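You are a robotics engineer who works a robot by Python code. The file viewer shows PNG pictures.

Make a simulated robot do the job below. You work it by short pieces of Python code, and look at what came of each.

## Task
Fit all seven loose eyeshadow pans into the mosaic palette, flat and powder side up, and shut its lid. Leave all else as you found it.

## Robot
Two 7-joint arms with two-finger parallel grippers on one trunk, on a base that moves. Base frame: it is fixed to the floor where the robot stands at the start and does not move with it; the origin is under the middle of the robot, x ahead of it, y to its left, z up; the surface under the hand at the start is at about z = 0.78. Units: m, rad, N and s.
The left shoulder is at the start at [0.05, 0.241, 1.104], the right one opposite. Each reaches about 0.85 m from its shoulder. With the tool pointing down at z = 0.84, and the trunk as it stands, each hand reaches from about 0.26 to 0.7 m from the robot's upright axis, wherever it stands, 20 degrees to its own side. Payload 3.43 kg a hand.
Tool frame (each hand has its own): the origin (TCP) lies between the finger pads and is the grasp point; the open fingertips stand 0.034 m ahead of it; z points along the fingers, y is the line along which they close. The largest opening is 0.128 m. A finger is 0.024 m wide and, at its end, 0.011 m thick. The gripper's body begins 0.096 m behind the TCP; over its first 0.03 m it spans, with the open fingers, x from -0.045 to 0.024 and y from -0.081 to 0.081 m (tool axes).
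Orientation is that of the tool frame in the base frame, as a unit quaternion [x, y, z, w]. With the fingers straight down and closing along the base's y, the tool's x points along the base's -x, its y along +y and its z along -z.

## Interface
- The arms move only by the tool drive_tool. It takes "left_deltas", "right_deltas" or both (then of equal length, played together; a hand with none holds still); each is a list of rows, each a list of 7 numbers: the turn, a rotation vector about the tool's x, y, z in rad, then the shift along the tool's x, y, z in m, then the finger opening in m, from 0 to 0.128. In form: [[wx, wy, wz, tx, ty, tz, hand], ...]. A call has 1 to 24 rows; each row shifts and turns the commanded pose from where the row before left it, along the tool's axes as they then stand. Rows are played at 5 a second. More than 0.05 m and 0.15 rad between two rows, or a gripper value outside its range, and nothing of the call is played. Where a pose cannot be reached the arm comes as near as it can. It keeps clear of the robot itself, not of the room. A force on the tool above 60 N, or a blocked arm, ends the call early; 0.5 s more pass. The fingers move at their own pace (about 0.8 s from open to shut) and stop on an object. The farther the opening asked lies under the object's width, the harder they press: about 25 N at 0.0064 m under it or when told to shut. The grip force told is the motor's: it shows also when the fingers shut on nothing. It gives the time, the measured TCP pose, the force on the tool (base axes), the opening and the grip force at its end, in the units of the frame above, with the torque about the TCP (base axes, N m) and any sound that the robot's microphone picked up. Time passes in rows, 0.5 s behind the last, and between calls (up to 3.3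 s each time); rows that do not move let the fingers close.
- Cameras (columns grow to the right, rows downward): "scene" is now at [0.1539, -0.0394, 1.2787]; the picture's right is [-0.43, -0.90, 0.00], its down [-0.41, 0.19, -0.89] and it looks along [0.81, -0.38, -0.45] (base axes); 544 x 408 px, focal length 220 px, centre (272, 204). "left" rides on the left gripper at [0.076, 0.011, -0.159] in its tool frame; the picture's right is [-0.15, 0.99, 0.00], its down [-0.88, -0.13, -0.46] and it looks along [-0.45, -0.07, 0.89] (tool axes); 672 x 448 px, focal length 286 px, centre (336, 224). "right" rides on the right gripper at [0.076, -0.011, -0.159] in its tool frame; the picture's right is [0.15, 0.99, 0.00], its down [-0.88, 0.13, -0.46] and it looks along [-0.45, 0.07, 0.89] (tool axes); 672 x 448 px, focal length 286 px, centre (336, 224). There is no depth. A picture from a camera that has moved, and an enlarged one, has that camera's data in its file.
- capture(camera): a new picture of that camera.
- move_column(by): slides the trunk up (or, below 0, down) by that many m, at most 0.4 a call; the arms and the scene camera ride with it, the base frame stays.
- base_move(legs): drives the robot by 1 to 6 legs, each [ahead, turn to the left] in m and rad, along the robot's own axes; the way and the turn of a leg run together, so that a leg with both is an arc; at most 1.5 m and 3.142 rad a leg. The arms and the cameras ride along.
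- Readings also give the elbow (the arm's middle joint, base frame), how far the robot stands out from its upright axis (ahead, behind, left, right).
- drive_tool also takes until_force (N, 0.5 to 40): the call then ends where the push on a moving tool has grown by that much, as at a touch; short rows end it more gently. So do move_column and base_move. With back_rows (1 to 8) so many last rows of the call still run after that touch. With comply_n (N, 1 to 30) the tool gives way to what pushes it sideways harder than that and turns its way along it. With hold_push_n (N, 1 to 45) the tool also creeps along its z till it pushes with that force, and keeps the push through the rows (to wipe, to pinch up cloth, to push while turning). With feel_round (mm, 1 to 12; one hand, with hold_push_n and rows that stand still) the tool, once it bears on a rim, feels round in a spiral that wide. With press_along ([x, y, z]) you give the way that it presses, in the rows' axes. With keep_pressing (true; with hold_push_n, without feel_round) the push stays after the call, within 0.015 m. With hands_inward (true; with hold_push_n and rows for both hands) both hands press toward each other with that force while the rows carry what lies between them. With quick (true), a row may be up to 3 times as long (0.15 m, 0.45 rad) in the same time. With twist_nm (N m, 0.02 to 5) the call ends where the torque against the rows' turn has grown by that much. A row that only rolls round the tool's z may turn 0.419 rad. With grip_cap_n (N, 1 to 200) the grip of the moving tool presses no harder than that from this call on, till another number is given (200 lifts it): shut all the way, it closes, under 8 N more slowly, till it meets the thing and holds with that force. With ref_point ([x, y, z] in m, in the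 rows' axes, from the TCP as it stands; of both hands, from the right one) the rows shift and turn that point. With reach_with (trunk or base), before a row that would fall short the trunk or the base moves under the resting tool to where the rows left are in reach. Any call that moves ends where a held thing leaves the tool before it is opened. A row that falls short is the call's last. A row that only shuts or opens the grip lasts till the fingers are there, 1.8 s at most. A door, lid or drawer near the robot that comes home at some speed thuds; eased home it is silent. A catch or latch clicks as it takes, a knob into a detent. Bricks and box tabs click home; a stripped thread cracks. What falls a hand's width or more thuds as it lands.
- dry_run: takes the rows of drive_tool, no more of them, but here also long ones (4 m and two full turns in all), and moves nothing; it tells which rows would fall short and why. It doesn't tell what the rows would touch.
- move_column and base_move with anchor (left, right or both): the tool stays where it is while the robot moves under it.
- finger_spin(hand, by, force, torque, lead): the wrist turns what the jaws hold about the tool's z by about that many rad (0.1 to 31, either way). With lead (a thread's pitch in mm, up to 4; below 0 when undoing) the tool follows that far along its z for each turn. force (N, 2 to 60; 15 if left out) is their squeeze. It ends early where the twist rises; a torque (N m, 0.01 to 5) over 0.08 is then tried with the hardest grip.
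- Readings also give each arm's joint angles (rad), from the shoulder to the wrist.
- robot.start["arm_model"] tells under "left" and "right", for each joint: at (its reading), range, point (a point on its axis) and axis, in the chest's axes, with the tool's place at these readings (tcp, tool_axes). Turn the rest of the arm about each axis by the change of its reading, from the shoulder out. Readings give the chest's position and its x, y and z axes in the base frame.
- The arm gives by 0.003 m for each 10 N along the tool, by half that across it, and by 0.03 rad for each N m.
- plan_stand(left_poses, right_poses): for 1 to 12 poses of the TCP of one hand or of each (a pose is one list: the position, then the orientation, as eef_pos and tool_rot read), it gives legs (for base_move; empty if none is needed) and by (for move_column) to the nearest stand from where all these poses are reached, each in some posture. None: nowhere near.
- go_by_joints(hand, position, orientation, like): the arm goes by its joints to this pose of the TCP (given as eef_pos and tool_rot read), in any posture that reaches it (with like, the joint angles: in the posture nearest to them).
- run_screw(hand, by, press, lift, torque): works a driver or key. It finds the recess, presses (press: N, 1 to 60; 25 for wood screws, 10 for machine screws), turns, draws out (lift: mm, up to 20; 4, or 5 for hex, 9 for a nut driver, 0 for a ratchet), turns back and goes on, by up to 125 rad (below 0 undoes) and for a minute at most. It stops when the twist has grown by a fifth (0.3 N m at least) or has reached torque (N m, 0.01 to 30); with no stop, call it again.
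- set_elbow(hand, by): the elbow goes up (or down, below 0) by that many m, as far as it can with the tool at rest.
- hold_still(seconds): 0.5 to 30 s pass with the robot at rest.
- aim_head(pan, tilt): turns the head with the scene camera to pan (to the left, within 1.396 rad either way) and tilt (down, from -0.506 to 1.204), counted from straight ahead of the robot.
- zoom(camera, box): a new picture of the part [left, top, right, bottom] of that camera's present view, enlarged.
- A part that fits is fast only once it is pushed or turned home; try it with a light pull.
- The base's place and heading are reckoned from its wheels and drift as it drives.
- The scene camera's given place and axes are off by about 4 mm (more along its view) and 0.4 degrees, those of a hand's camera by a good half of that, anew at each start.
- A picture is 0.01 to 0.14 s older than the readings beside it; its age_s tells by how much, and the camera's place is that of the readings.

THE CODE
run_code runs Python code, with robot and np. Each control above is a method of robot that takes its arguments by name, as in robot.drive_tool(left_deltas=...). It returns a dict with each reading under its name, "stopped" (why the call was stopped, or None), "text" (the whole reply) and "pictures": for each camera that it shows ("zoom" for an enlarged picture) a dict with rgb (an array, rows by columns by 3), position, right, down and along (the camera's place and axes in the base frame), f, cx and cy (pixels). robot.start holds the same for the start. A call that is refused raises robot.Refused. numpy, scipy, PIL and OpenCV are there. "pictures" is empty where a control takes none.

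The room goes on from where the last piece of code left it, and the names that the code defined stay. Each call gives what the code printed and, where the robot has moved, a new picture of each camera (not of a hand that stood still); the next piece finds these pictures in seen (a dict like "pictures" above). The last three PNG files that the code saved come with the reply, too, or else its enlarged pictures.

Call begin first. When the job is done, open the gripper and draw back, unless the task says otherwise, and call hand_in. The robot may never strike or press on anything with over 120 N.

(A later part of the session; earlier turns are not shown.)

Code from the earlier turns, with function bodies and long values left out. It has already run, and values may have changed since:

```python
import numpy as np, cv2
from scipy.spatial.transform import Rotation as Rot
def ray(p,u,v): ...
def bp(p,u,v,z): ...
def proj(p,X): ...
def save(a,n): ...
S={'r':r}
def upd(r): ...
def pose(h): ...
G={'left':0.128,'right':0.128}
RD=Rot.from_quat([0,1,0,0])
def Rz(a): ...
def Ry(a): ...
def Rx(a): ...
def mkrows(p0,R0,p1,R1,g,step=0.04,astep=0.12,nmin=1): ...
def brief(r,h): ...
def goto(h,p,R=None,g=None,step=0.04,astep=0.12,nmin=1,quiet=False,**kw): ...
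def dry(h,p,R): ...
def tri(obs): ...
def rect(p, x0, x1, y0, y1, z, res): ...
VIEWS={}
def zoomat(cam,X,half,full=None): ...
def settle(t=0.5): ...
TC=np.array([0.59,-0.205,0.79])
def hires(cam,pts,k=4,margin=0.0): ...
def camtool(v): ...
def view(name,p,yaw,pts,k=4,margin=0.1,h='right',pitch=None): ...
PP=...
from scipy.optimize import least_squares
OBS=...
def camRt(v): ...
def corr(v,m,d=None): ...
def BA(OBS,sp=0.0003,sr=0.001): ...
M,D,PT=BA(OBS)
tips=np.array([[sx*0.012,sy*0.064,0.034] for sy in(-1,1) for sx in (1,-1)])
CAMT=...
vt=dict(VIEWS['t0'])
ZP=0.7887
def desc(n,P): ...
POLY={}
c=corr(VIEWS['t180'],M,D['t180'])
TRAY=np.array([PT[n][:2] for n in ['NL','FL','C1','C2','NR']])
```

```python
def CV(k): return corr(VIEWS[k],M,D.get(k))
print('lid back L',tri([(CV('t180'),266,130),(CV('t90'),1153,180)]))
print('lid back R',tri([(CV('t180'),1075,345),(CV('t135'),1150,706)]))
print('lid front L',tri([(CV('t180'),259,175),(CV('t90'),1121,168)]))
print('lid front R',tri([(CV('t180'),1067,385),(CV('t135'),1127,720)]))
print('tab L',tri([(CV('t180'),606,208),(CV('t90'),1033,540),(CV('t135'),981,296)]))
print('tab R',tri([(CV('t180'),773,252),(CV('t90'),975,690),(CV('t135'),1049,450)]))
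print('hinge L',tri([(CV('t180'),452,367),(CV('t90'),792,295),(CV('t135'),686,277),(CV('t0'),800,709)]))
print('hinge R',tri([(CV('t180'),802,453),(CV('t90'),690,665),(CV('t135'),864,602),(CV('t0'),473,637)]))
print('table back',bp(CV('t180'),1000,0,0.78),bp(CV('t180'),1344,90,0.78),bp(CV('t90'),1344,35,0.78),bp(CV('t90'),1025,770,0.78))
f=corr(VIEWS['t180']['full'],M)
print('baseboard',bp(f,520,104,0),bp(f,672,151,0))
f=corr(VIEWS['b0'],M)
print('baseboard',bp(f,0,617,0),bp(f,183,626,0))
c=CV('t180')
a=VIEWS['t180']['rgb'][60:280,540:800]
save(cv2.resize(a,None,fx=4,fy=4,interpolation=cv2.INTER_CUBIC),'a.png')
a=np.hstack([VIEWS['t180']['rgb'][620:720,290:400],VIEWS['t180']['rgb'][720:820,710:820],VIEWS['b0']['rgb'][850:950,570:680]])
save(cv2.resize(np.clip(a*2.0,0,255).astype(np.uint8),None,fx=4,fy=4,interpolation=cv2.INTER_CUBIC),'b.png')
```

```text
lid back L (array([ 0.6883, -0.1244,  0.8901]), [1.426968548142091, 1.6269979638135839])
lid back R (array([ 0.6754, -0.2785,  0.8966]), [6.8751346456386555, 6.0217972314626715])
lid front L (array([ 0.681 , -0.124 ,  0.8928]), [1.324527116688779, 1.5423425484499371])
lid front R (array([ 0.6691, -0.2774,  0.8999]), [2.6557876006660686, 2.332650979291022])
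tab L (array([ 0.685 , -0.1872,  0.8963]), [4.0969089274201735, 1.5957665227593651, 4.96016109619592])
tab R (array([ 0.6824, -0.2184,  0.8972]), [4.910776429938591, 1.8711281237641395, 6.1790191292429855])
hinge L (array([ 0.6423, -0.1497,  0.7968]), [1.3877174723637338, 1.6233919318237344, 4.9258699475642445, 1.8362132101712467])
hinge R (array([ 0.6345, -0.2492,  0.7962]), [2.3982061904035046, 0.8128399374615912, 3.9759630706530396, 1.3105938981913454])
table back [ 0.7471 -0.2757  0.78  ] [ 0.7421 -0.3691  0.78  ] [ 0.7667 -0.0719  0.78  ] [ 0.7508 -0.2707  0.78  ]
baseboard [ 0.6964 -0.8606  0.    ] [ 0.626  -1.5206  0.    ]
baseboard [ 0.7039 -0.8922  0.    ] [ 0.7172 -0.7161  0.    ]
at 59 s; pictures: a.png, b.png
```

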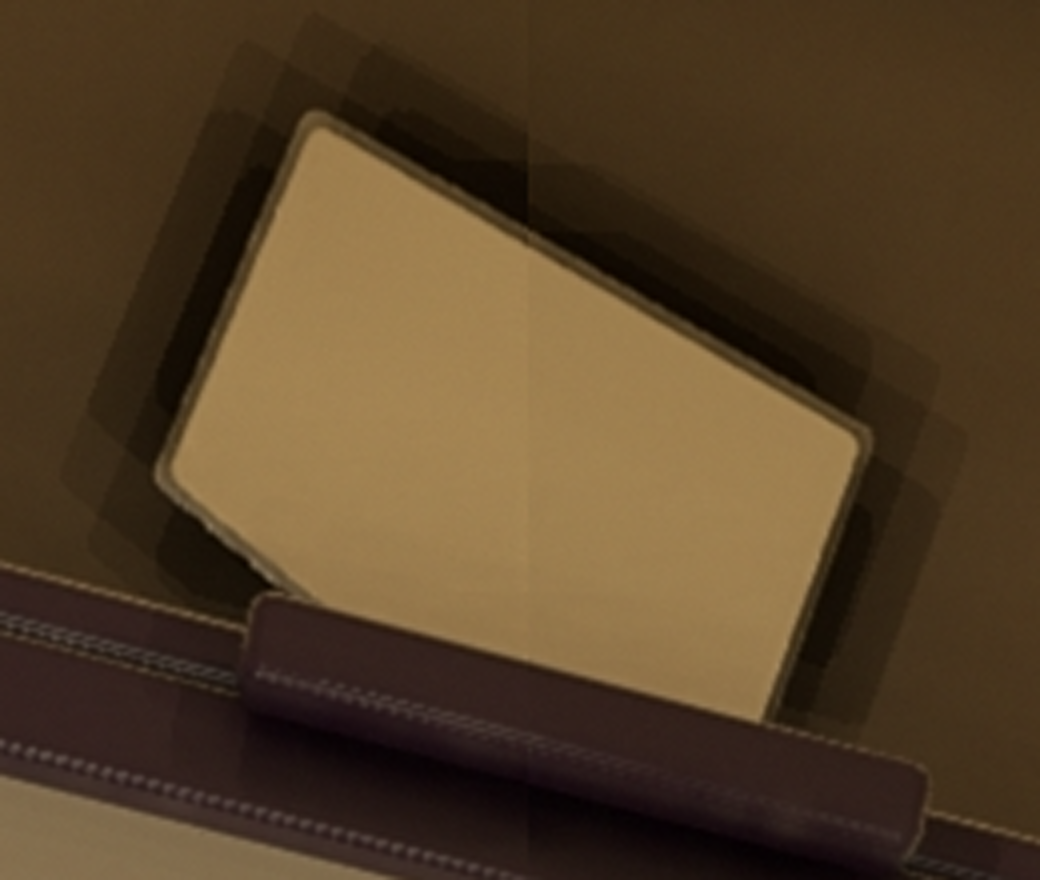

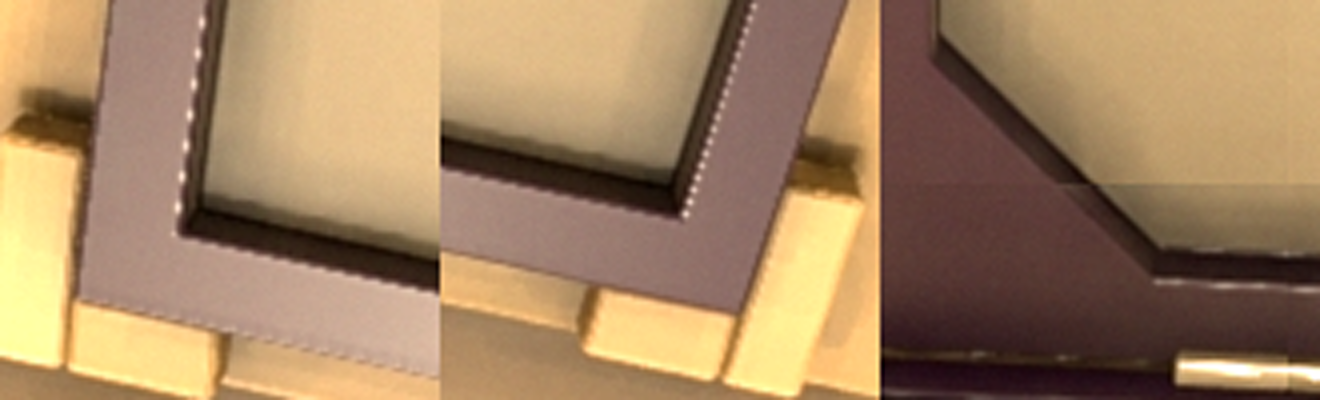

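```python
goto('right',[0.58,-0.06,0.96],Rz(-95)*RD,g=0.06);settle()
upd(robot.aim_head(pan=-0.15,tilt=0.45));settle()
tp,tR=pose('right')
v=hires('scene',[tp+[0,0,-0.05],tp+[0,0,0.33]],4,0.02)
# rectify on the tool's xz plane through the near finger
res=0.0005;xs=np.arange(-0.12,0.12,res);zs=np.arange(-0.33,0.05,res)
XX,ZZ=np.meshgrid(-xs,zs)
out=[]
for yy in (-0.04,0.0):
    P3=tp+tR.apply(np.stack([XX.ravel(),np.full(XX.size,yy),ZZ.ravel()],-1))
    uv=proj(v,P3).reshape(*XX.shape,2).astype(np.float32)
    im=cv2.remap(v['rgb'],uv[...,0],uv[...,1],cv2.INTER_LINEAR)
    for x in (-0.05,0,0.05): cv2.line(im,(int((x+0.12)/res),0),(int((x+0.12)/res),760),(0,255,0),1)
    for z in (0.034,0,-0.096,-0.236): cv2.line(im,(0,int((z+0.33)/res)),(480,int((z+0.33)/res)),(0,255,255),1)
    out.append(im)
save(np.hstack(out),'a.png')
```

```text
right t 61.9 pos [ 0.582  -0.0587  0.9613] rot [ 0.738  0.675 -0.001 -0.001] F [-0.9, 0.5, -1.2] w 0.0596 gf 0.0 stop None
at 64 s; pictures: scene, right, a.png
```

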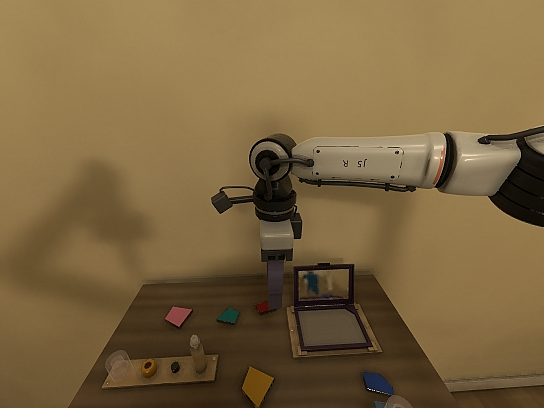

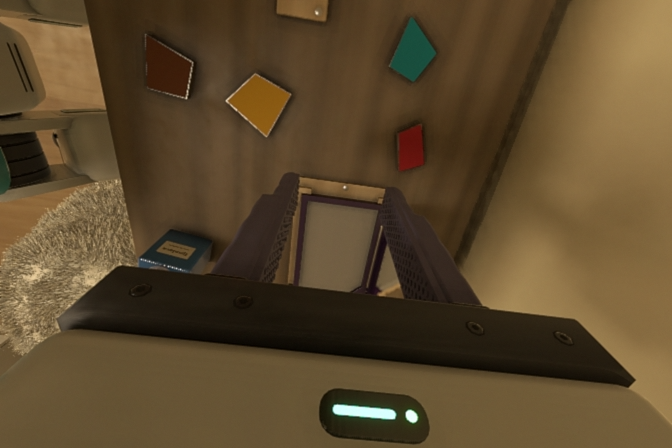

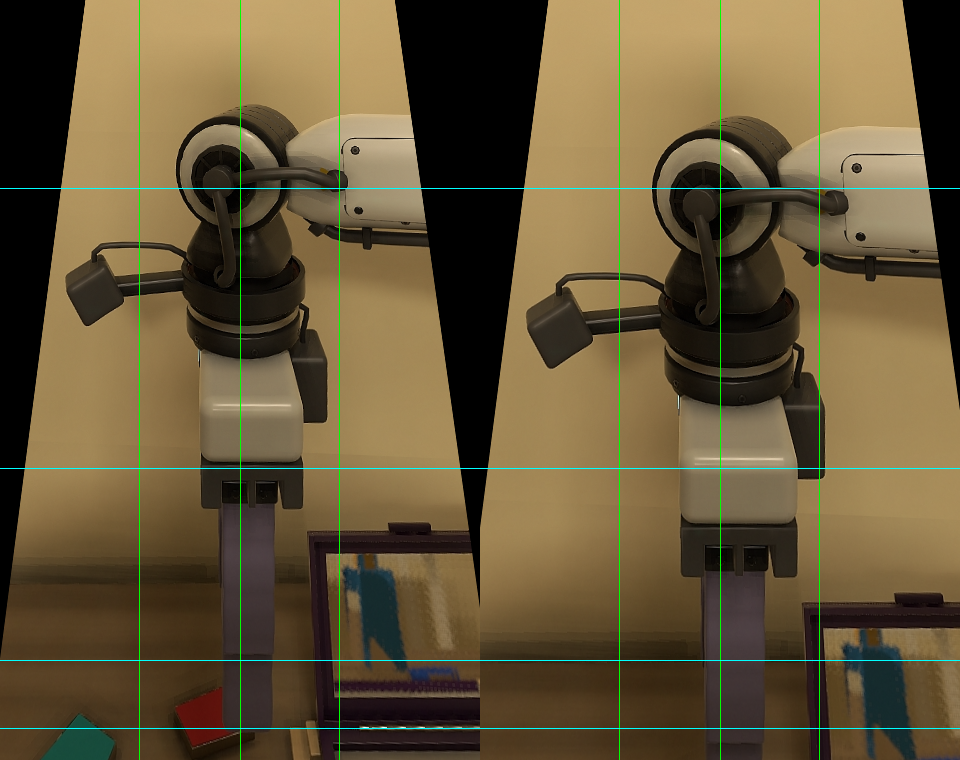

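```python
from scipy.ndimage import map_coordinates
from scipy.optimize import minimize, linprog
def cross2(a,b): return a[...,0]*b[...,1]-a[...,1]*b[...,0]
def normals(P):
    e=np.roll(P,-1,0)-P;e=e/np.linalg.norm(e,axis=1)[:,None]
    return np.stack([-e[:,1],e[:,0]],1)   # outward for clockwise
def fromlines(N,d):
    return np.array([np.linalg.solve([N[i-1],N[i]],[d[i-1],d[i]]) for i in range(len(N))])
def offset(P,o):
    N=normals(P);return fromlines(N,(N*P).sum(1)+o)
def centroid(P):
    Q=np.roll(P,-1,0);c=cross2(P,Q);return ((P+Q)*c[:,None]).sum(0)/(3*c.sum())
def samp(v,X):
    uv=proj(v,X.reshape(-1,3))-.5
    if '_f' not in v: v['_f']=v['rgb'].astype(np.float32)
    return np.stack([map_coordinates(v['_f'][...,c],[uv[:,1],uv[:,0]],order=1,cval=np.nan) for c in range(3)],-1).reshape(*X.shape[:-1],3),(uv+.5).reshape(*X.shape[:-1],2)
def edgepts(v,P,to3,w=0.002,n=24,thr=14):
    """P powder outline (2D), to3 maps 2D->3D; gives (edge index, uv)"""
    N=normals(P);s=np.arange(-w,w,0.00005);out=[]
    cc=np.median(samp(v,to3((centroid(P)+0.5*(P-centroid(P)))))[0],0)
    for i in range(len(P)):
        a,b=P[i],P[(i+1)%len(P)];L=np.linalg.norm(b-a);m=min(0.35,(w+0.001)/L)
        for t in np.linspace(m,1-m,n):
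            c,uv=samp(v,to3(a+t*(b-a)+s[:,None]*N[i]))
            if np.isnan(c).any(): continue
            if np.any(np.abs((uv[:,1]+2)%448-4)<4) and v['rgb'].shape[0]>448: continue
            c0=c[:6].mean(0)
            if np.linalg.norm(c0/c0.sum()-cc/cc.sum())>0.05 or not .6<c0.sum()/cc.sum()<1.5: continue
            d=np.linalg.norm(c-c0,axis=1);k=np.argmax(d>thr)
            if k<5: continue
            h=max(thr*.8,min(0.5*d[k:k+10].max(),35));k=np.argmax(d>h)
            if k<1: continue
            fr=(h-d[k-1])/(d[k]-d[k-1]);out.append((i,*(uv[k-1]+fr*(uv[k]-uv[k-1]))))
    return np.array(out)
def flat(z): return lambda Q:np.concatenate([Q,np.full(Q.shape[:-1]+(1,),z)],-1)
def bpa(v,uv,z):
    d=np.array(v['along'])+np.outer((uv[:,0]-v['cx'])/v['f'],v['right'])+np.outer((uv[:,1]-v['cy'])/v['f'],v['down'])
    return v['position']+d*((z-v['position'][2])/d[:,2])[:,None]
def fitpoly(v,P,z,w=0.002):
    for it in range(2):
        E=edgepts(v,P,flat(z),w);X=bpa(v,E[:,1:],z)[:,:2];N=normals(P);d=(N*P).sum(1)
        for i in range(len(P)):
            Q=X[E[:,0]==i]
            if len(Q)<4: continue
            c=Q.mean(0);a0=np.arctan2(N[i,1],N[i,0])
            s=least_squares(lambda x:((Q-c)@[np.cos(x[0]),np.sin(x[0])]-x[1])*1e4,[a0,0],loss='cauchy',x_scale=[1e-2,1e-4])
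            N[i]=np.cos(s.x[0]),np.sin(s.x[0]);d[i]=N[i]@c+s.x[1]
        P=fromlines(N,d);w=0.0012
    return P
c=CV('t180');q=[bp(c,540+u/4,60+w/4,ZP)[:2] for u,w in[(155,478),(313,105),(876,430),(775,722),(290,598)]]
t=np.linalg.solve(np.array([q[3]-q[2],q[0]-q[4]]).T,q[0]-q[2]);POLY['cream']=np.array([q[0],q[1],q[2],q[2]+t[0]*(q[3]-q[2])])
use=dict(blue=['b0','t90'],brown=['yb0','yb90','yb180'],yellow=['yb0','yb90','yb180'],red=['rt0','rt180'],teal=['rt0','rt180'],pink=['rt180','p0'],cream=['t180'])
PW={}
for n in use:
    L=[]
    for k in use[n]:
        c=corr(VIEWS[k],M,D.get(k,D['rt0']))
        P=fitpoly(c,offset(POLY[n],-0.0007),ZP);L.append(P);desc(n+' '+k,P)
        print('    outer-powder',((normals(P)*(POLY[n]+np.roll(POLY[n],-1,0)-P-np.roll(P,-1,0))/2).sum(1)*1000).round(2))
    PW[n]=np.mean(L,0)
```

```text
blue b0 area -1236 <0: 101.0> 27.5 <1: 83.5> 31.9 <2: 135.0> 24.3 <3: 134.9> 13.8 <4: 85.6> 46.1
    outer-powder [0.36 0.49 0.58 0.45 0.71]
blue t90 area -1221 <0: 101.2> 27.1 <1: 83.9> 31.6 <2: 135.0> 24.2 <3: 134.7> 13.8 <4: 85.3> 46.0
    outer-powder [0.85 0.9  0.54 0.09 0.59]
brown yb0 area -1815 <0: 97.3> 36.2 <1: 98.9> 39.5 <2: 90.2> 49.0 <3: 73.6> 47.2
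    outer-powder [0.34 0.47 0.34 0.59]
brown yb90 area -1801 <0: 97.5> 36.1 <1: 98.6> 39.4 <2: 90.4> 48.8 <3: 73.5> 47.0
    outer-powder [0.54 0.46 0.3  0.76]
brown yb180 area -1774 <0: 97.7> 35.6 <1: 99.1> 39.1 <2: 90.0> 48.7 <3: 73.2> 46.7
    outer-powder [0.87 0.94 0.36 0.64]
yellow yb0 area -2180 <0: 83.6> 53.1 <1: 81.2> 53.6 <2: 80.7> 42.5 <3: 114.6> 40.0
    outer-powder [0.27 0.56 0.76 0.43]
yellow yb90 area -2178 <0: 83.7> 53.0 <1: 81.2> 53.6 <2: 80.6> 42.5 <3: 114.5> 40.0
    outer-powder [0.38 0.25 0.77 0.75]
yellow yb180 area -2149 <0: 83.7> 52.7 <1: 81.0> 53.3 <2: 80.9> 42.1 <3: 114.4> 39.8
    outer-powder [0.77 0.7  0.57 0.54]
red rt0 area -1197 <0: 79.0> 45.7 <1: 94.8> 29.1 <2: 80.0> 43.5 <3: 106.2> 25.5
    outer-powder [0.53 0.44 0.73 0.9 ]
red rt180 area -1201 <0: 78.9> 46.0 <1: 94.6> 29.2 <2: 79.9> 43.6 <3: 106.6> 25.4
    outer-powder [0.85 0.48 0.42 0.63]
teal rt0 area -1315 <0: 99.5> 32.0 <1: 98.8> 29.6 <2: 96.2> 44.9 <3: 65.5> 41.5
    outer-powder [0.51 0.71 0.76 0.38]
teal rt180 area -1317 <0: 99.3> 32.1 <1: 98.7> 29.6 <2: 96.5> 44.8 <3: 65.5> 41.5
    outer-powder [0.98 0.6  0.2  0.68]
pink rt180 area -2108 <0: 90.1> 53.1 <1: 81.1> 49.6 <2: 82.5> 47.4 <3: 106.3> 35.5
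    outer-powder [0.71 0.87 0.12 0.21]
pink p0 area -2119 <0: 90.1> 53.2 <1: 81.2> 49.6 <2: 82.5> 47.6 <3: 106.2> 35.7
    outer-powder [-0.06  1.11  0.7  -0.06]
cream t180 area -1031 <0: 99.5> 21.7 <1: 89.9> 39.5 <2: 96.5> 28.9 <3: 74.1> 43.3
    outer-powder [0.61 0.92 0.96 1.52]
at 64 s; pictures: none, as the robot has not moved
```

```python
RIM=0.0008
def R2(a): return np.array([[np.cos(a),-np.sin(a)],[np.sin(a),np.cos(a)]])
def xf(P,p): return P@R2(p[2]).T+np.array(p[:2])
SH={n:PW[n]-centroid(offset(PW[n],RIM)) for n in PW}       # powder outline in pan frame
POSE={n:np.array([*centroid(offset(PW[n],RIM)),0.0]) for n in PW}
# tray frame: origin NL, x to the far side, y to the left
def rigid(A,B):
    ca,cb=A.mean(0),B.mean(0);a=np.arctan2(cross2(A-ca,B-cb).sum(),((A-ca)*(B-cb)).sum());return np.array([*(cb-R2(a)@ca),a])
TM=np.array([[0,0],[.0904,0],[.0904,-.1225],[.0725,-.1404],[0,-.1404]])
TP=rigid(TM,TRAY);print(TP,np.degrees(TP[2]),(xf(TM,TP)-TRAY)*1000)
def edir(P,i): e=P[(i+1)%len(P)]-P[i];return np.arctan2(e[1],e[0])
def sep(A,B):
    return max(max(((B-A[i])@N).min() for i,N in enumerate(normals(A))),max(((A-B[i])@N).min() for i,N in enumerate(normals(B))))
def init(n,i,dirn,pt):
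    O=offset(SH[n],RIM);a=dirn-edir(O,i);return np.array([*(np.array(pt)-R2(a)@O[i]),a])
L0=dict(brown=init('brown',2,0,[.001,-.001]),pink=init('pink',0,-np.pi/2,[.0894,-.001]),teal=init('teal',1,-np.pi/2,[.0894,-.057]),blue=init('blue',1,-np.pi/2,[.0894,-.089]),red=init('red',1,np.pi,[.056,-.1394]),cream=init('cream',1,np.pi/2,[.001,-.1394]),yellow=init('yellow',1,np.pi/2,[.001,-.0975]))
def gaps(L):
    O={n:xf(offset(SH[n],RIM),L[n]) for n in L};g={}
    TN=normals(TM);ns=list(L)
    for i,a in enumerate(ns):
        for j in range(5):
            x=((TM[j]-O[a])@TN[j]).min()
            if x<0.005: g[a,'w%d'%j]=x
        for b in ns[i+1:]:
            x=sep(O[a],O[b])
            if x<0.005: g[a,b]=x
    return g
def layout(L0,fixed={},soft=0.0005):
    ns=[n for n in L0 if n not in fixed];OS={n:offset(SH[n],RIM) for n in L0};TN=normals(TM)
    def unp(x): L={n:L0[n]+x[3*i:3*i+3]*[.001,.001,.03] for i,n in enumerate(ns)};L.update(fixed);return L
    def cost(x):
        L=unp(x);O={n:xf(OS[n],L[n]) for n in L};g=[]
        for i,a in enumerate(ns):
            g+=list(((TM[None]-O[a][:,None])*TN[None]).sum(-1).ravel())
            for b in ns[i+1:]+list(fixed):
                A,B=O[a],O[b];NA,NB=normals(A),normals(B)
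                SA=((B[None]-A[:,None])*NA[:,None]).sum(-1);SB=((A[None]-B[:,None])*NB[:,None]).sum(-1)
                sa,sb=SA.min(1).max(),SB.min(1).max()
                g+=list(SA[SA.min(1).argmax()] if sa>sb else SB[SB.min(1).argmax()])
        return np.log(np.exp(-np.array(g)/soft).sum())
    s=minimize(cost,np.zeros(3*len(ns)),method='BFGS');return unp(s.x)
LAY=layout(L0)
print({k:round(v*1000,2) for k,v in gaps(LAY).items()})
COL=dict(pink=(230,120,130),teal=(20,130,110),red=(200,30,30),yellow=(230,170,20),brown=(110,50,25),blue=(40,70,170),cream=(230,210,170))
def drawlay(L,extra=[],name='a.png'):
    im=np.full((800,1100,3),255,np.uint8);f=lambda P:np.round(np.stack([130-P[:,1]*6000,670-P[:,0]*6000],1)).astype(np.int32)
    cv2.polylines(im,[f(TM)],True,(0,0,0),1)
    for n in L:
        O=xf(offset(SH[n],RIM),L[n]);cv2.fillPoly(im,[f(O)],COL[n])
        for i,q in enumerate(f(L[n][:2]+(O-L[n][:2])*.8)): cv2.putText(im,str(i),tuple(map(int,q)),0,.6,(255,255,255),2)
        cv2.circle(im,tuple(map(int,f(L[n][None,:2])[0])),3,(0,0,0),-1)
    for P in extra: cv2.polylines(im,[f(P)],True,(0,200,0),2)
    save(im,name)
drawlay(LAY)
for n in LAY: print(n,'turn',np.degrees((LAY[n][2]+TP[2]+np.pi)%(2*np.pi)-np.pi).round(1),POSE[n],'edge dirs',[int(np.degrees(edir(SH[n],i))) for i in range(len(SH[n]))])
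```

```text
[ 0.5464 -0.1215 -0.0777] -4.4538832921693565 [[ 0.0951 -0.1783]
 [ 0.1184 -0.2091]
 [-0.3227  0.225 ]
 [-0.1308  0.3982]
 [ 0.24   -0.2358]]
{('brown', 'w0'): np.float64(-1.26), ('brown', 'w4'): np.float64(2.51), ('brown', 'pink'): np.float64(-0.52), ('brown', 'yellow'): np.float64(-1.16), ('pink', 'w0'): np.float64(-1.0), ('pink', 'w1'): np.float64(-0.76), ('pink', 'teal'): np.float64(4.22), ('pink', 'yellow'): np.float64(-1.02), ('teal', 'w1'): np.float64(-2.13), ('teal', 'blue'): np.float64(-1.19), ('teal', 'red'): np.float64(-1.34), ('teal', 'yellow'): np.float64(-2.26), ('blue', 'w1'): np.float64(0.42), ('blue', 'w2'): np.float64(-0.4), ('blue', 'w3'): np.float64(-0.88), ('blue', 'red'): np.float64(0.08), ('red', 'w3'): np.float64(-1.19), ('red', 'cream'): np.float64(1.63), ('cream', 'w3'): np.float64(4.37), ('cream', 'w4'): np.float64(1.71), ('cream', 'yellow'): np.float64(2.36), ('yellow', 'w4'): np.float64(-2.07)}
brown turn -84.2 [0.3996 0.0121 0.    ] edge dirs [-109, 169, 79, -27]
pink turn 11.2 [0.6668 0.1697 0.    ] edge dirs [-107, 153, 56, -17]
teal turn 112.2 [0.648  0.0425 0.    ] edge dirs [-123, 154, 71, -43]
blue turn 11.6 [ 0.4635 -0.2415  0.    ] edge dirs [-10, -106, -151, 163, 68]
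red turn -25.6 [ 0.6635 -0.0517  0.    ] edge dirs [-74, -159, 100, 26]
cream turn -167.6 [ 0.6941 -0.201   0.    ] edge dirs [-17, -107, 168, 63]
yellow turn -54.6 [ 0.4931 -0.0137  0.    ] edge dirs [-121, 139, 40, -24]
at 64 s; pictures: a.png
```

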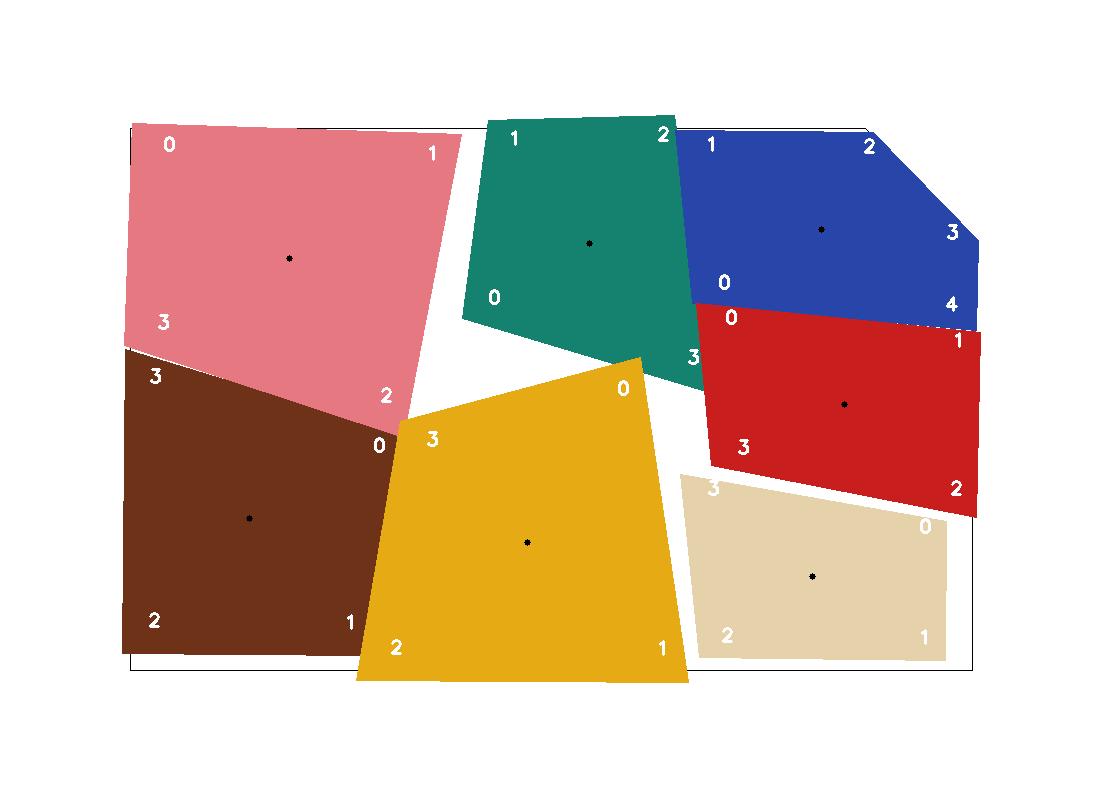

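```python
L0['yellow']=init('yellow',0,np.pi/2,[.001,-.0975])
LAY=layout(L0)
print({k:round(float(v)*1000,2) for k,v in gaps(LAY).items()})
drawlay(LAY)
for n in LAY: print(n,'turn',np.degrees((LAY[n][2]+TP[2]+np.pi)%(2*np.pi)-np.pi).round(1),POSE[n],'edge dirs',[int(np.degrees(edir(SH[n],i))) for i in range(len(SH[n]))])
```

```text
{('brown', 'w0'): 0.77, ('brown', 'w4'): 0.98, ('brown', 'pink'): 0.87, ('brown', 'yellow'): 0.82, ('pink', 'w0'): 0.72, ('pink', 'w1'): 0.8, ('pink', 'teal'): 0.92, ('pink', 'yellow'): 0.91, ('teal', 'w1'): 0.98, ('teal', 'blue'): 0.97, ('teal', 'red'): 1.19, ('teal', 'yellow'): 0.81, ('blue', 'w1'): 1.02, ('blue', 'w2'): 1.35, ('blue', 'w3'): 1.17, ('blue', 'red'): 0.85, ('red', 'w3'): 0.84, ('red', 'cream'): 0.94, ('red', 'yellow'): 1.12, ('cream', 'w3'): 1.05, ('cream', 'w4'): 0.94, ('cream', 'yellow'): 0.96, ('yellow', 'w4'): 0.58}
brown turn -83.7 [0.3996 0.0121 0.    ] edge dirs [-109, 169, 79, -27]
pink turn 13.0 [0.6668 0.1697 0.    ] edge dirs [-107, 153, 56, -17]
teal turn 110.5 [0.648  0.0425 0.    ] edge dirs [-123, 154, 71, -43]
blue turn 12.4 [ 0.4635 -0.2415  0.    ] edge dirs [-10, -106, -151, 163, 68]
red turn -24.4 [ 0.6635 -0.0517  0.    ] edge dirs [-74, -159, 100, 26]
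cream turn -167.3 [ 0.6941 -0.201   0.    ] edge dirs [-17, -107, 168, 63]
yellow turn -153.5 [ 0.4931 -0.0137  0.    ] edge dirs [-121, 139, 40, -24]
at 64 s; pictures: a.png
```

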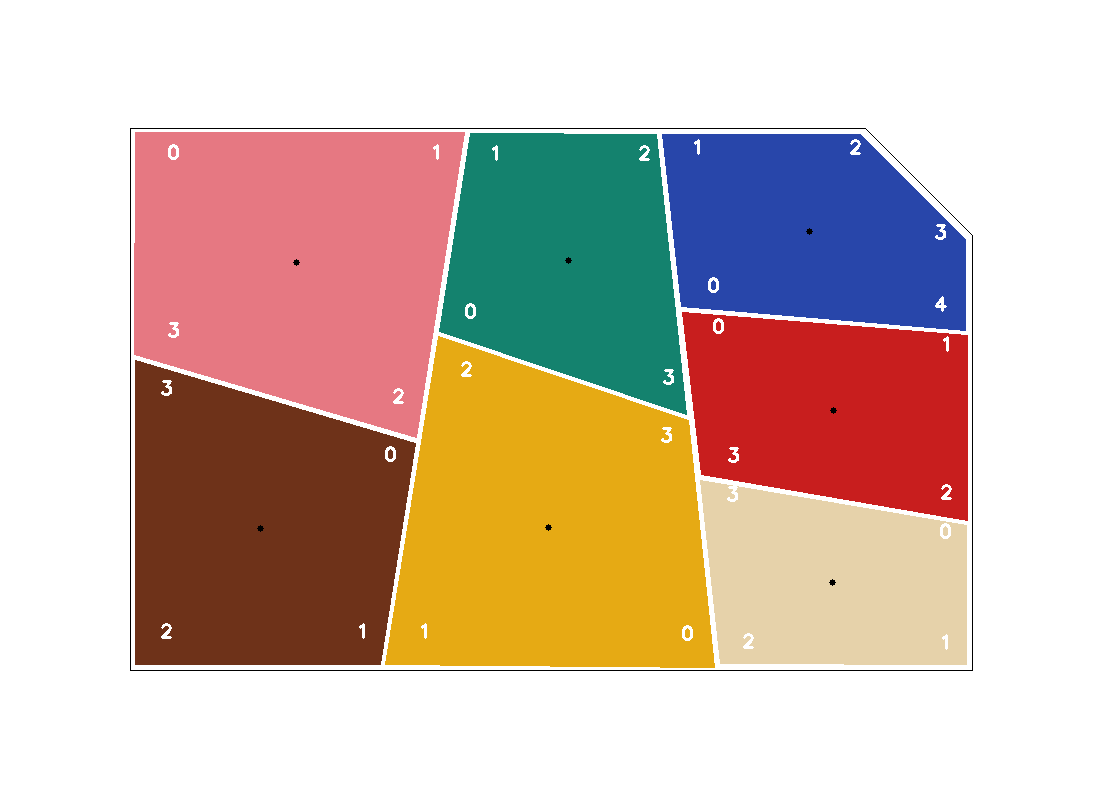

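```python
upd(robot.aim_head(pan=-0.3,tilt=0.85))
AM=robot.start['arm_model']
def fk(h,q,r=None):
    r=r or S['r'];m=AM[h];p=np.array(m['tcp']);R=Rot.from_matrix(np.array(m['tool_axes']).T)
    for j in range(6,-1,-1):
        Rj=Rot.from_rotvec(np.array(m['axis'][j])/np.linalg.norm(m['axis'][j])*(q[j]-m['at'][j]));o=np.array(m['point'][j])
        p=o+Rj.apply(p-o);R=Rj*R
    C=Rot.from_matrix(np.array(r['chest axes']).T)
    return np.array(r['chest position'])+C.apply(p),C*R
CT={'right':(np.array([0.076,-0.011,-0.159]),Rot.from_matrix(CAMT['right'][1].T))}
def tcp_from_pic(p,h='right'):
    Rm,t=camRt(p);R=Rot.from_matrix(Rm)*CT[h][1].inv();return t-R.apply(CT[h][0]),R
def three(h='right'):
    p=robot.capture(camera=h)['pictures'][h]
    a=pose(h);b=tcp_from_pic(p,h);c=fk(h,S['r'][h+'_joint angles'])
    print('eef',(a[0]*1000).round(1),'pic',(b[0]*1000).round(1),'fk',(c[0]*1000).round(1),'ang',[np.degrees((x[1]*RD.inv()).as_rotvec()).round(2) for x in (a,b)])
def rel(h,d,dyaw=0,g=None,n=1,hold=0,quiet=True,ref=None,**kw):
    p0,R0=pose(h)
    if g is not None: G[h]=g
    rows=mkrows(p0,R0,p0+np.array(d,float),Rz(dyaw)*R0,G[h],nmin=n)+[[0,0,0,0,0,0,float(G[h])]]*hold
    r=upd(robot.drive_tool(**{h+'_deltas':rows},**kw))
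    if not quiet or r['stopped']: brief(r,h)
    return r
goto('right',[0.585,-0.03,0.93],Rz(-10)*RD,g=0.06)
goto('right',[0.585,-0.03,0.83],Rz(-10)*RD,step=0.02);settle();three()
r=rel('right',[0,0,-0.024],n=12,until_force=3);print(r['text']);three()
settle();brief(S['r'],'right');three()
```

```text
right t 68.6 pos [ 0.5835 -0.0308  0.9311] rot [ 0.084  0.996 -0.002 -0.001] F [0.0, -0.1, -0.2] w 0.0596 gf 0.0 stop None
right t 70.4 pos [ 0.5856 -0.0288  0.8272] rot [0.091 0.996 0.001 0.002] F [-0.2, 0.4, 0.2] w 0.0596 gf 0.1 stop None
eef [585.7 -28.8 827.5] pic [586.4 -27.7 828.3] fk [585.5 -27.6 827.7] ang [array([  0.11,  -0.34, -10.44]), array([  0.19,  -0.26, -10.38])]
right t 73.3 pos [ 0.5863 -0.0279  0.8144] rot [0.091 0.996 0.    0.003] F [-0.4, 0.5, 0.6] w 0.0596 gf 0.2 stop stopped in row 10 (right hand): the force on the tool changed by as much as was asked; the commanded pose now lies on the row's line, as far along as the tool got
clock: 73.3
left_eef_pos: [0.4485, 0.3008, 1.0504]
left_tool_rot: [-0.002, 1.0, 0.0, -0.001]
left_force: [-0.2, -0.1, -0.3]
left_wrist_torque: [0.0, -0.02, -0.01]
left_grip_width: 0.0002
left_grasp_force: 19.9
left_joint angles: [2.047, 1.15, -1.496, 2.03, -1.148, 1.93, -2.178]
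left_elbow: [0.2776, 0.5198, 1.1721]
right_eef_pos: [0.5863, -0.0279, 0.8144]
right_tool_rot: [0.091, 0.996, 0.0, 0.003]
right_force: [-0.4, 0.5, 0.6]
right_wrist_torque: [-0.05, 0.03, -0.01]
right_grip_width: 0.0596
right_grasp_force: 0.2
right_joint angles: [1.604, 0.241, -1.794, 1.431, -1.511, 1.36, -1.773]
right_elbow: [0.4554, -0.2943, 1.1103]
right joints allow a turn about the tool's z of: [4.712, -1.222]
trunk travel left (down, up): [-0.277, 0.124]
robot x, y, heading: [0.1, 0.0023, 0.006]
stands out: [0.534, 0.28, 0.579, 0.361]
chest position: [0.0995, 0.0014, 1.1049]
chest axes: [[1.0, 0.0051, 0.0001], [-0.0051, 1.0, 0.0], [-0.0001, 0.0, 1.0]]
head pan, tilt: [-0.302, 0.848]
stopped in row 10 (right hand): the force on the tool changed by as much as was asked; the commanded pose now lies on the row's line, as far along as the tool got
eef [586.3 -27.9 814.4] pic [586.6 -29.  814.5] fk [586.7 -28.2 813.8] ang [array([  0.  ,  -0.34, -10.44]), array([  0.03,  -0.28, -10.36])]
right t 73.9 pos [ 0.5857 -0.0282  0.8147] rot [0.091 0.996 0.001 0.003] F [0.0, 0.6, -0.6] w 0.0596 gf 0.0 stop None
eef [585.7 -28.2 814.7] pic [584.6 -28.8 815. ] fk [585.6 -27.2 813.8] ang [array([  0.11,  -0.34, -10.44]), array([  0.04,  -0.21, -10.43])]
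at 74 s; pictures: scene, right
```

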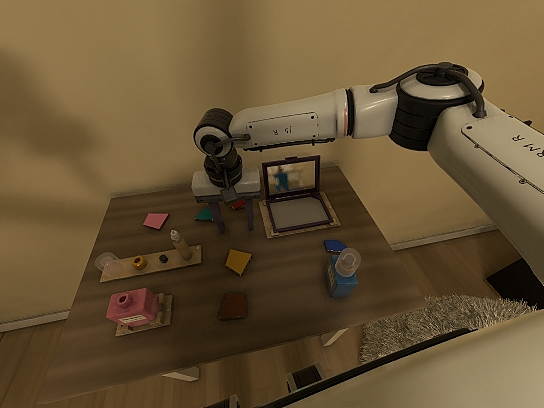

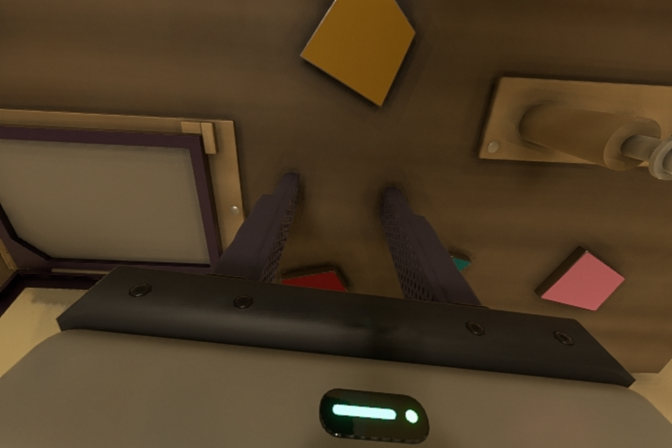

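```python
rel('right',[0,0,0.12],n=4)
# tray model in tray frame: W (x), L (y), cut, rim width, z floor, z rim
TG=dict(W=.0904,L=.1404,cut=.018,rim=.0075,zf=.7890,zr=.7942,zb=.7845)
def traypolys(g):
    W,L,c,r=g['W'],g['L'],g['cut'],g['rim']
    return np.array([[0,0],[W,0],[W,-L+c],[W-c,-L],[0,-L]]),np.array([[-r,r],[W+r,r],[W+r,-L-r],[-r,-L-r]])
def tlines(g,tp,campos):
    """world lines: (a,b,outward normal,z,kind)"""
    I,O=[xf(P,tp) for P in traypolys(g)];out=[]
    for i,N in enumerate(normals(I)):
        out.append((I[i],I[(i+1)%5],N,g['zf'] if (campos[:2]-I[i])@N<0 else g['zr'],'in'))
    for i,N in enumerate(normals(O)):
        out.append((O[i],O[(i+1)%4],N,g['zb'] if (campos[:2]-O[i])@N>0 else g['zr'],'out' if i!=1 else 'skip'))
    return out
def toolcam(v,h='right'):
    """this picture's camera, in the tool frame (mount-corrected)"""
    o=dict(v);Rm=CT[h][1].as_matrix();o.update(position=CT[h][0],right=Rm[:,0],down=Rm[:,1],along=Rm[:,2]);return corr(o,MM[h])
MM={'right':M}
def fingermask(v,w,h='right',grow=0.002):
    c=toolcam(v,h);m=np.zeros(v['rgb'].shape[:2],np.uint8)
    boxes=[((-.026,.026),(-.09,.09),(-.12,-.094))]
    for s in(-1,1):
        boxes+=[((-.012-grow,.012+grow),(s*(w/2-grow),s*(w/2+.012+grow)),(-.005,.034+grow)),((-.013-grow,.013+grow),(s*(w/2-grow),s*(w/2+.022+grow)),(-.095,0.001+grow))]
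    for b in boxes:
        cv2.fillConvexPoly(m,cv2.convexHull(np.round(proj(c,np.array([[x,y,z] for x in b[0] for y in b[1] for z in b[2]]))).astype(np.int32)),1)
    return m
def tedges(c,g,tp,mask,w=0.002,step=0.002):
    out=[];s=np.arange(-w,w,0.00005)
    for li,(a,b,N,z,kind) in enumerate(tlines(g,tp,c['position'])):
        if kind=='skip': continue
        L=np.linalg.norm(b-a);m=0.003 if kind=='in' else 0.017
        for t in np.arange(m,L-m,step):
            col,uv=samp(c,flat(z)(a+(b-a)*t/L+s[:,None]*N*(1 if kind=='in' else -1)))
            if np.isnan(col).any(): continue
            ij=np.floor(uv).astype(int)
            if mask[ij[:,1],ij[:,0]].any(): continue
            if np.any(np.abs((uv[:,1]+2)%448-4)<4) and c['rgb'].shape[0]>448: continue
            gch=col[:,1];sm=np.convolve(gch,np.ones(5)/5,'same');gr=sm[3:-9]-sm[9:-3]
            if gr.max()<9: continue
            k=np.argmax(gr>0.6*gr.max());k=k+np.argmax(gr[k:k+8])
            if k<1 or k>len(gr)-2: continue
            ch=col[max(k-4,0)];
            if ch[1]<0.68*ch[0]-6 or ch[1]>ch[0]: continue
            lo,hi=max(k-4,0),min(k+5,len(gr));ww=np.maximum(gr[lo:hi]-0.5*gr[k],0)
            out.append((li,*((uv[lo+6:hi+6]*ww[:,None]).sum(0)/ww.sum())))
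    return np.array(out)
def tres(c,g,tp,E):
    r=np.zeros(len(E))
    for li,(a,b,N,z,kind) in enumerate(tlines(g,tp,c['position'])):
        k=E[:,0]==li
        if k.any(): r[k]=(bpa(c,E[k,1:],z)[:,:2]-a)@N
    return r
vs=['t0','t90','t135','t180','b0'];keys=['W','L','cut','rim','zf','zr']
Dv={k:D.get(k,np.zeros(6)) for k in vs}
for w in (0.002,0.001):
    EE={k:tedges(corr(VIEWS[k],M,Dv[k]),TG,TP,fingermask(VIEWS[k],0.128),w) for k in vs}
    def f(x):
        g=dict(TG);g.update(zip(keys,x[:6]));tp=x[6:9];Ds=x[9:].reshape(-1,6)
        return np.concatenate([tres(corr(VIEWS[k],M,d),g,tp,EE[k])/0.0002 for k,d in zip(vs,Ds)]+[(Ds[:,:3]/0.001).ravel(),(Ds[:,3:]/0.0006).ravel(),[(g['zr']-.7942)/.0005]])
    s=least_squares(f,np.concatenate([[TG[k] for k in keys],TP,np.array([Dv[k] for k in vs]).ravel()]),x_scale=0.001,loss='soft_l1')
    TG.update(zip(keys,s.x[:6]));TP=s.x[6:9];Dv=dict(zip(vs,s.x[9:].reshape(-1,6)))
    print({k:round(v*1000,2) for k,v in TG.items()},TP)
for k in vs:
    r=tres(corr(VIEWS[k],M,Dv[k]),TG,TP,EE[k])*1000
    print(k,(Dv[k]*1000).round(1),[(int(i),int((EE[k][:,0]==i).sum()),round(float(np.median(r[EE[k][:,0]==i])),2)) for i in np.unique(EE[k][:,0])],np.median(np.abs(r)).round(3))
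```

```text
{'W': np.float64(89.13), 'L': np.float64(139.55), 'cut': np.float64(18.03), 'rim': np.float64(8.18), 'zf': np.float64(789.32), 'zr': np.float64(794.03), 'zb': 784.5} [ 0.5478 -0.1219 -0.081 ]
{'W': np.float64(89.51), 'L': np.float64(139.84), 'cut': np.float64(18.06), 'rim': np.float64(8.15), 'zf': np.float64(789.99), 'zr': np.float64(794.24), 'zb': 784.5} [ 0.548  -0.122  -0.0806]
t0 [ -3.6 -18.8  -0.3  -5.4   0.4  -0.3] [(0, 41, 0.11), (1, 58, -0.11), (2, 10, -0.06), (3, 32, 0.06), (4, 67, -0.09), (5, 35, 0.03), (7, 35, 0.07), (8, 55, -0.0)] 0.071
t90 [-0.2 -0.2 -0.3  0.9 -0.  -0.5] [(0, 42, -0.0), (1, 57, 0.05), (2, 10, 0.19), (3, 33, -0.0), (4, 8, 0.04), (5, 36, -0.05), (7, 36, -0.09), (8, 58, 0.13)] 0.058
t135 [-0.3 -3.1  0.5 -0.1  1.  -0.5] [(0, 42, -0.03), (1, 56, 0.08), (2, 10, 0.14), (3, 33, -0.01), (4, 20, -0.0), (5, 36, -0.03), (7, 36, -0.09), (8, 45, 0.1)] 0.05
t180 [ 0.6  4.1  0.6 -0.2 -0.6  0.2] [(0, 41, 0.02), (1, 49, 0.0), (2, 10, -0.65), (3, 33, 0.06), (4, 66, -0.07), (5, 35, 0.02), (7, 36, 0.01)] 0.049
b0 [-0.1 -0.1 -0.5  0.5 -0.5  1.1] [(0, 13, 0.04), (1, 58, 0.02), (2, 7, -0.01), (3, 33, 0.02), (4, 37, -0.01), (5, 10, -0.08), (7, 35, -0.03), (8, 61, -0.0)] 0.045
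at 75 s; pictures: scene, right
```

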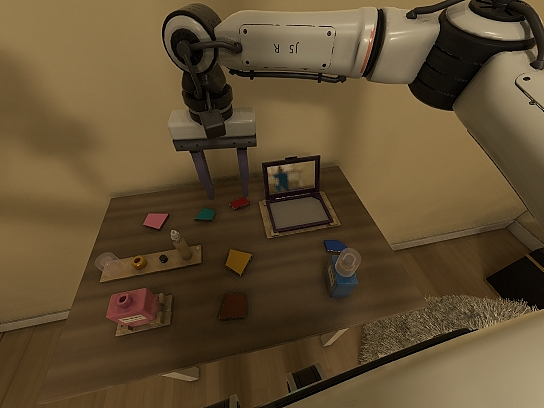

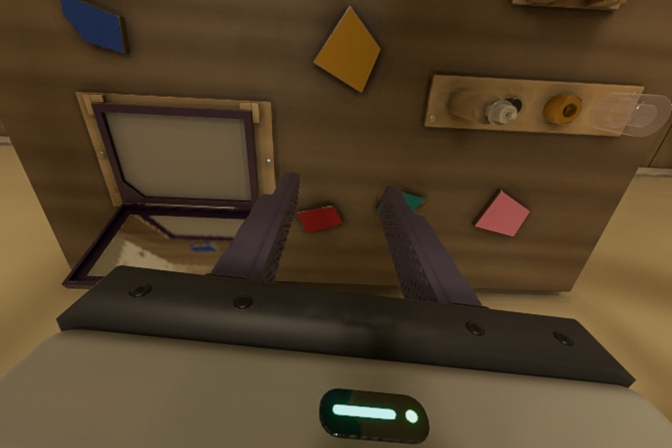

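```python
def rob(r): return np.sign(r)*np.sqrt(2*(np.sqrt(1+r*r)-1))
def f(x):
    g=dict(TG);g.update(zip(keys,x[:6]));tp=x[6:9];Ds=x[9:].reshape(-1,6)
    return np.concatenate([rob(tres(corr(VIEWS[k],M,d),g,tp,EE[k])/0.0001)*0.25 for k,d in zip(vs,Ds)]+[(Ds[:,:3]/0.001).ravel(),(Ds[:,3:]/0.0006).ravel(),[(g['zr']-.7942)/.0005]])
s=least_squares(f,np.concatenate([[TG[k] for k in keys],TP,np.zeros(30)]),x_scale=0.001)
TG.update(zip(keys,s.x[:6]));TP=s.x[6:9];Dv=dict(zip(vs,s.x[9:].reshape(-1,6)))
print({k:round(v*1000,2) for k,v in TG.items()},TP)
for k in vs:
    r=tres(corr(VIEWS[k],M,Dv[k]),TG,TP,EE[k])*1000
    print(k,(Dv[k]*1000).round(1),[(int(i),int((EE[k][:,0]==i).sum()),round(float(np.median(r[EE[k][:,0]==i])),2)) for i in np.unique(EE[k][:,0])],np.median(np.abs(r)).round(3))
def crop(v,X,hw=30,k=6,E=None,gain=2):
    u,w=np.round(proj(v,X)[0]).astype(int);a=v['rgb'][w-hw:w+hw,u-hw:u+hw]
    a=cv2.resize(np.clip(a*float(gain),0,255).astype(np.uint8),None,fx=k,fy=k,interpolation=cv2.INTER_CUBIC)
    if E is not None:
        for e in E: cv2.circle(a,(int((e[1]-u+hw)*k),int((e[2]-w+hw)*k)),2,(0,255,0),-1)
    return a
I=xf(traypolys(TG)[0],TP)
save(np.vstack([np.hstack([crop(corr(VIEWS[k],M,Dv[k]),[*q,.794],40,4,EE[k]) for q in I]) for k in ('t0','t90','t180')]),'a.png')
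```

```text
{'W': np.float64(89.44), 'L': np.float64(139.8), 'cut': np.float64(18.09), 'rim': np.float64(8.15), 'zf': np.float64(789.92), 'zr': np.float64(794.17), 'zb': 784.5} [ 0.5478 -0.1218 -0.0806]
t0 [-0.6 -1.2 -0.2  0.3 -0.4  0.6] [(0, 41, 0.11), (1, 58, -0.28), (2, 10, -0.19), (3, 32, 0.08), (4, 67, -0.27), (5, 35, 0.0), (7, 35, 0.05), (8, 55, 0.0)] 0.1
t90 [ 0.1 -0.4 -0.1  0.5  0.1 -0.6] [(0, 42, 0.0), (1, 57, 0.06), (2, 10, 0.23), (3, 33, 0.01), (4, 8, 0.07), (5, 36, -0.05), (7, 36, -0.08), (8, 58, 0.16)] 0.067
t135 [ 0.8 -0.8  0.3  0.4  0.9 -0.7] [(0, 42, -0.03), (1, 56, 0.11), (2, 10, 0.17), (3, 33, 0.0), (4, 20, 0.05), (5, 36, -0.03), (7, 36, -0.1), (8, 45, 0.14)] 0.068
t180 [-0.   1.6  0.2 -1.4 -0.2  0.2] [(0, 41, 0.02), (1, 49, -0.01), (2, 10, -0.65), (3, 33, 0.05), (4, 66, -0.07), (5, 35, 0.02), (7, 36, 0.02)] 0.043
b0 [-0.  -0.3 -0.4  0.3 -0.4  0.7] [(0, 13, -0.01), (1, 58, 0.03), (2, 7, 0.01), (3, 33, 0.01), (4, 37, -0.0), (5, 10, -0.13), (7, 35, -0.05), (8, 61, 0.0)] 0.046
at 75 s; pictures: a.png
```

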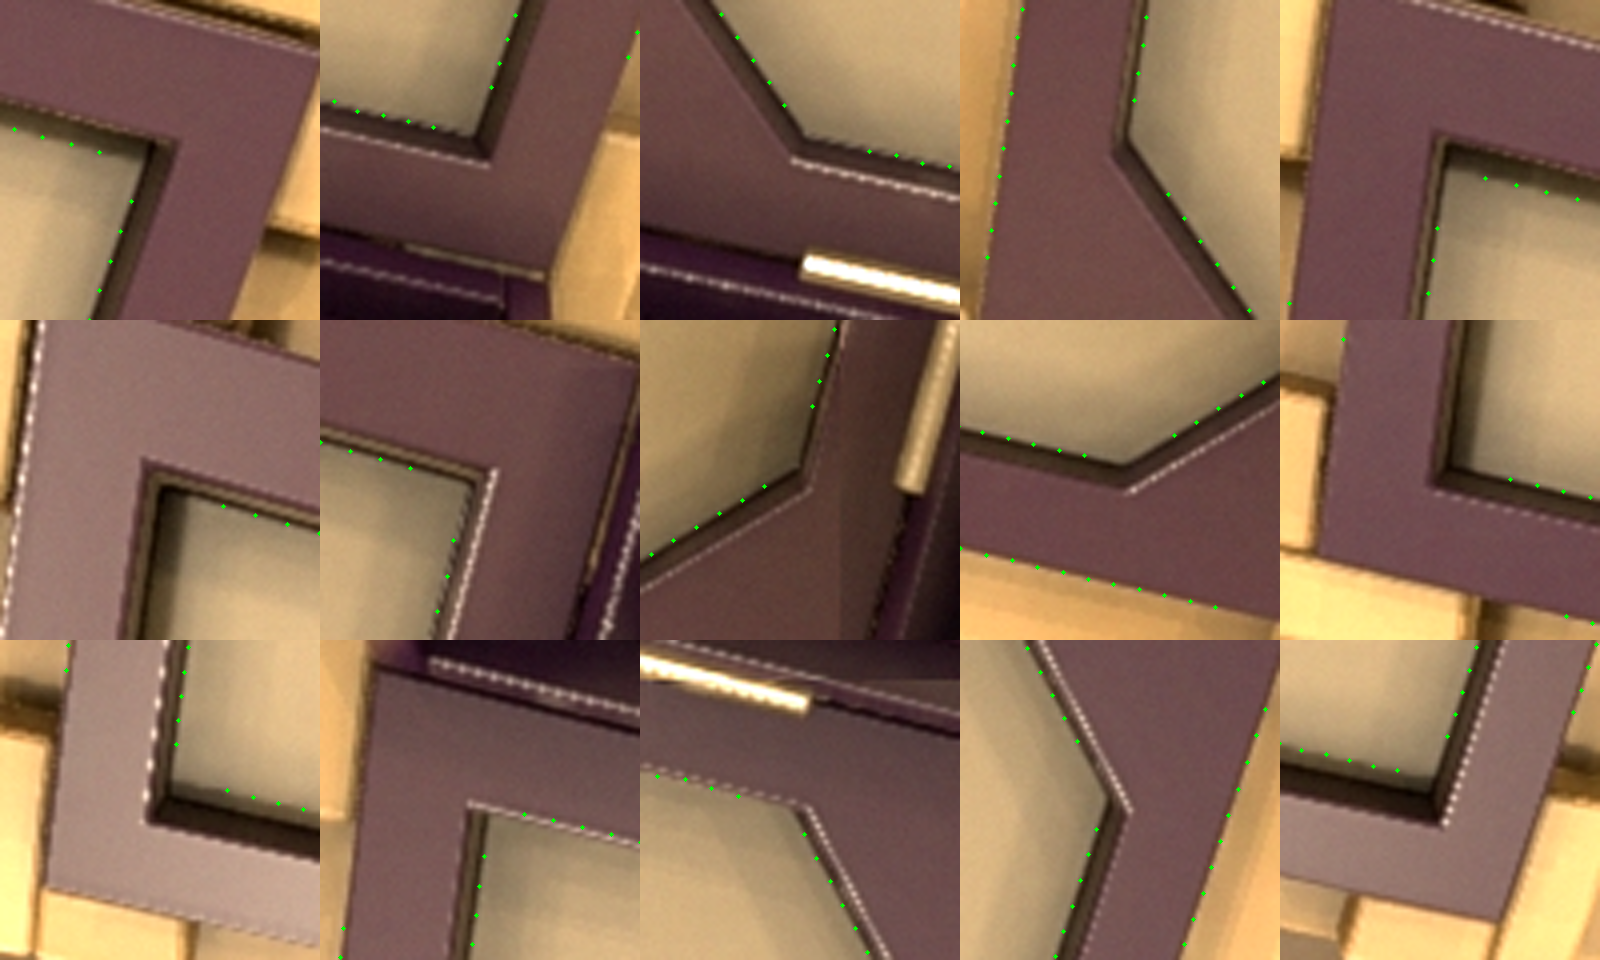

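```python
EE={k:EE[k][EE[k][:,0]!=4] for k in vs}
s=least_squares(f,np.concatenate([[TG[k] for k in keys],TP,np.zeros(30)]),x_scale=0.001)
TG.update(zip(keys,s.x[:6]));TP=s.x[6:9];Dv=dict(zip(vs,s.x[9:].reshape(-1,6)))
print({k:round(float(v)*1000,2) for k,v in TG.items()},TP)
for k in vs:
    r=tres(corr(VIEWS[k],M,Dv[k]),TG,TP,EE[k])*1000
    print(k,(Dv[k]*1000).round(1),[(int(i),int((EE[k][:,0]==i).sum()),round(float(np.median(r[EE[k][:,0]==i])),2)) for i in np.unique(EE[k][:,0])],np.median(np.abs(r)).round(3))
I=xf(traypolys(TG)[0],TP)
def overlay(c,polys,x0,x1,y0,y1,z,res=0.00015,gain=1.6):
    im=np.clip(rect(c,x0,x1,y0,y1,z,res)*float(gain),0,255).astype(np.uint8)
    for P,zz,col in polys:
        Q=bpa(c,proj(c,flat(zz)(P) if P.shape[1]==2 else P),z)
        pts=np.round(np.stack([(y1-Q[:,1])/res-.5,(x1-Q[:,0])/res-.5],1)*16).astype(np.int32)
        cv2.polylines(im,[pts],True,col,1,cv2.LINE_AA,4)
    return im
c=corr(VIEWS['t90'],M,Dv['t90']);O=xf(traypolys(TG)[1],TP)
save(overlay(c,[(I,TG['zf'],(0,255,0)),(I,TG['zr'],(0,255,255)),(O,TG['zr'],(0,255,255))],0.515,0.655,-0.29,-0.10,0.794,0.00013),'a.png')
```

```text
{'W': 89.76, 'L': 140.03, 'cut': 18.14, 'rim': 8.04, 'zf': 789.46, 'zr': 794.07, 'zb': 784.5} [ 0.5475 -0.1217 -0.0806]
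t0 [-0.6 -0.8 -0.1  0.4 -0.4  0.6] [(0, 41, 0.09), (1, 58, -0.17), (2, 10, -0.12), (3, 32, 0.03), (5, 35, -0.0), (7, 35, 0.08), (8, 55, -0.18)] 0.095
t90 [ 0.2 -0.4 -0.3  0.4  0.1 -0.6] [(0, 42, -0.02), (1, 57, 0.02), (2, 10, 0.22), (3, 33, 0.02), (5, 36, 0.01), (7, 36, -0.06), (8, 58, 0.09)] 0.043
t135 [ 0.9 -0.7  0.   0.4  0.9 -0.6] [(0, 42, -0.06), (1, 56, 0.05), (2, 10, 0.14), (3, 33, 0.02), (5, 36, 0.03), (7, 36, -0.08), (8, 45, 0.08)] 0.055
t180 [-0.   1.2  0.4 -1.4 -0.2  0.2] [(0, 41, -0.02), (1, 49, 0.06), (2, 10, -0.63), (3, 33, 0.01), (5, 35, 0.03), (7, 36, 0.01)] 0.036
b0 [-0.1 -0.2 -0.3  0.1 -0.4  0.7] [(0, 13, -0.02), (1, 58, 0.04), (2, 7, 0.0), (3, 33, -0.05), (5, 10, -0.16), (7, 35, -0.0), (8, 61, 0.01)] 0.042
at 75 s; pictures: a.png
```

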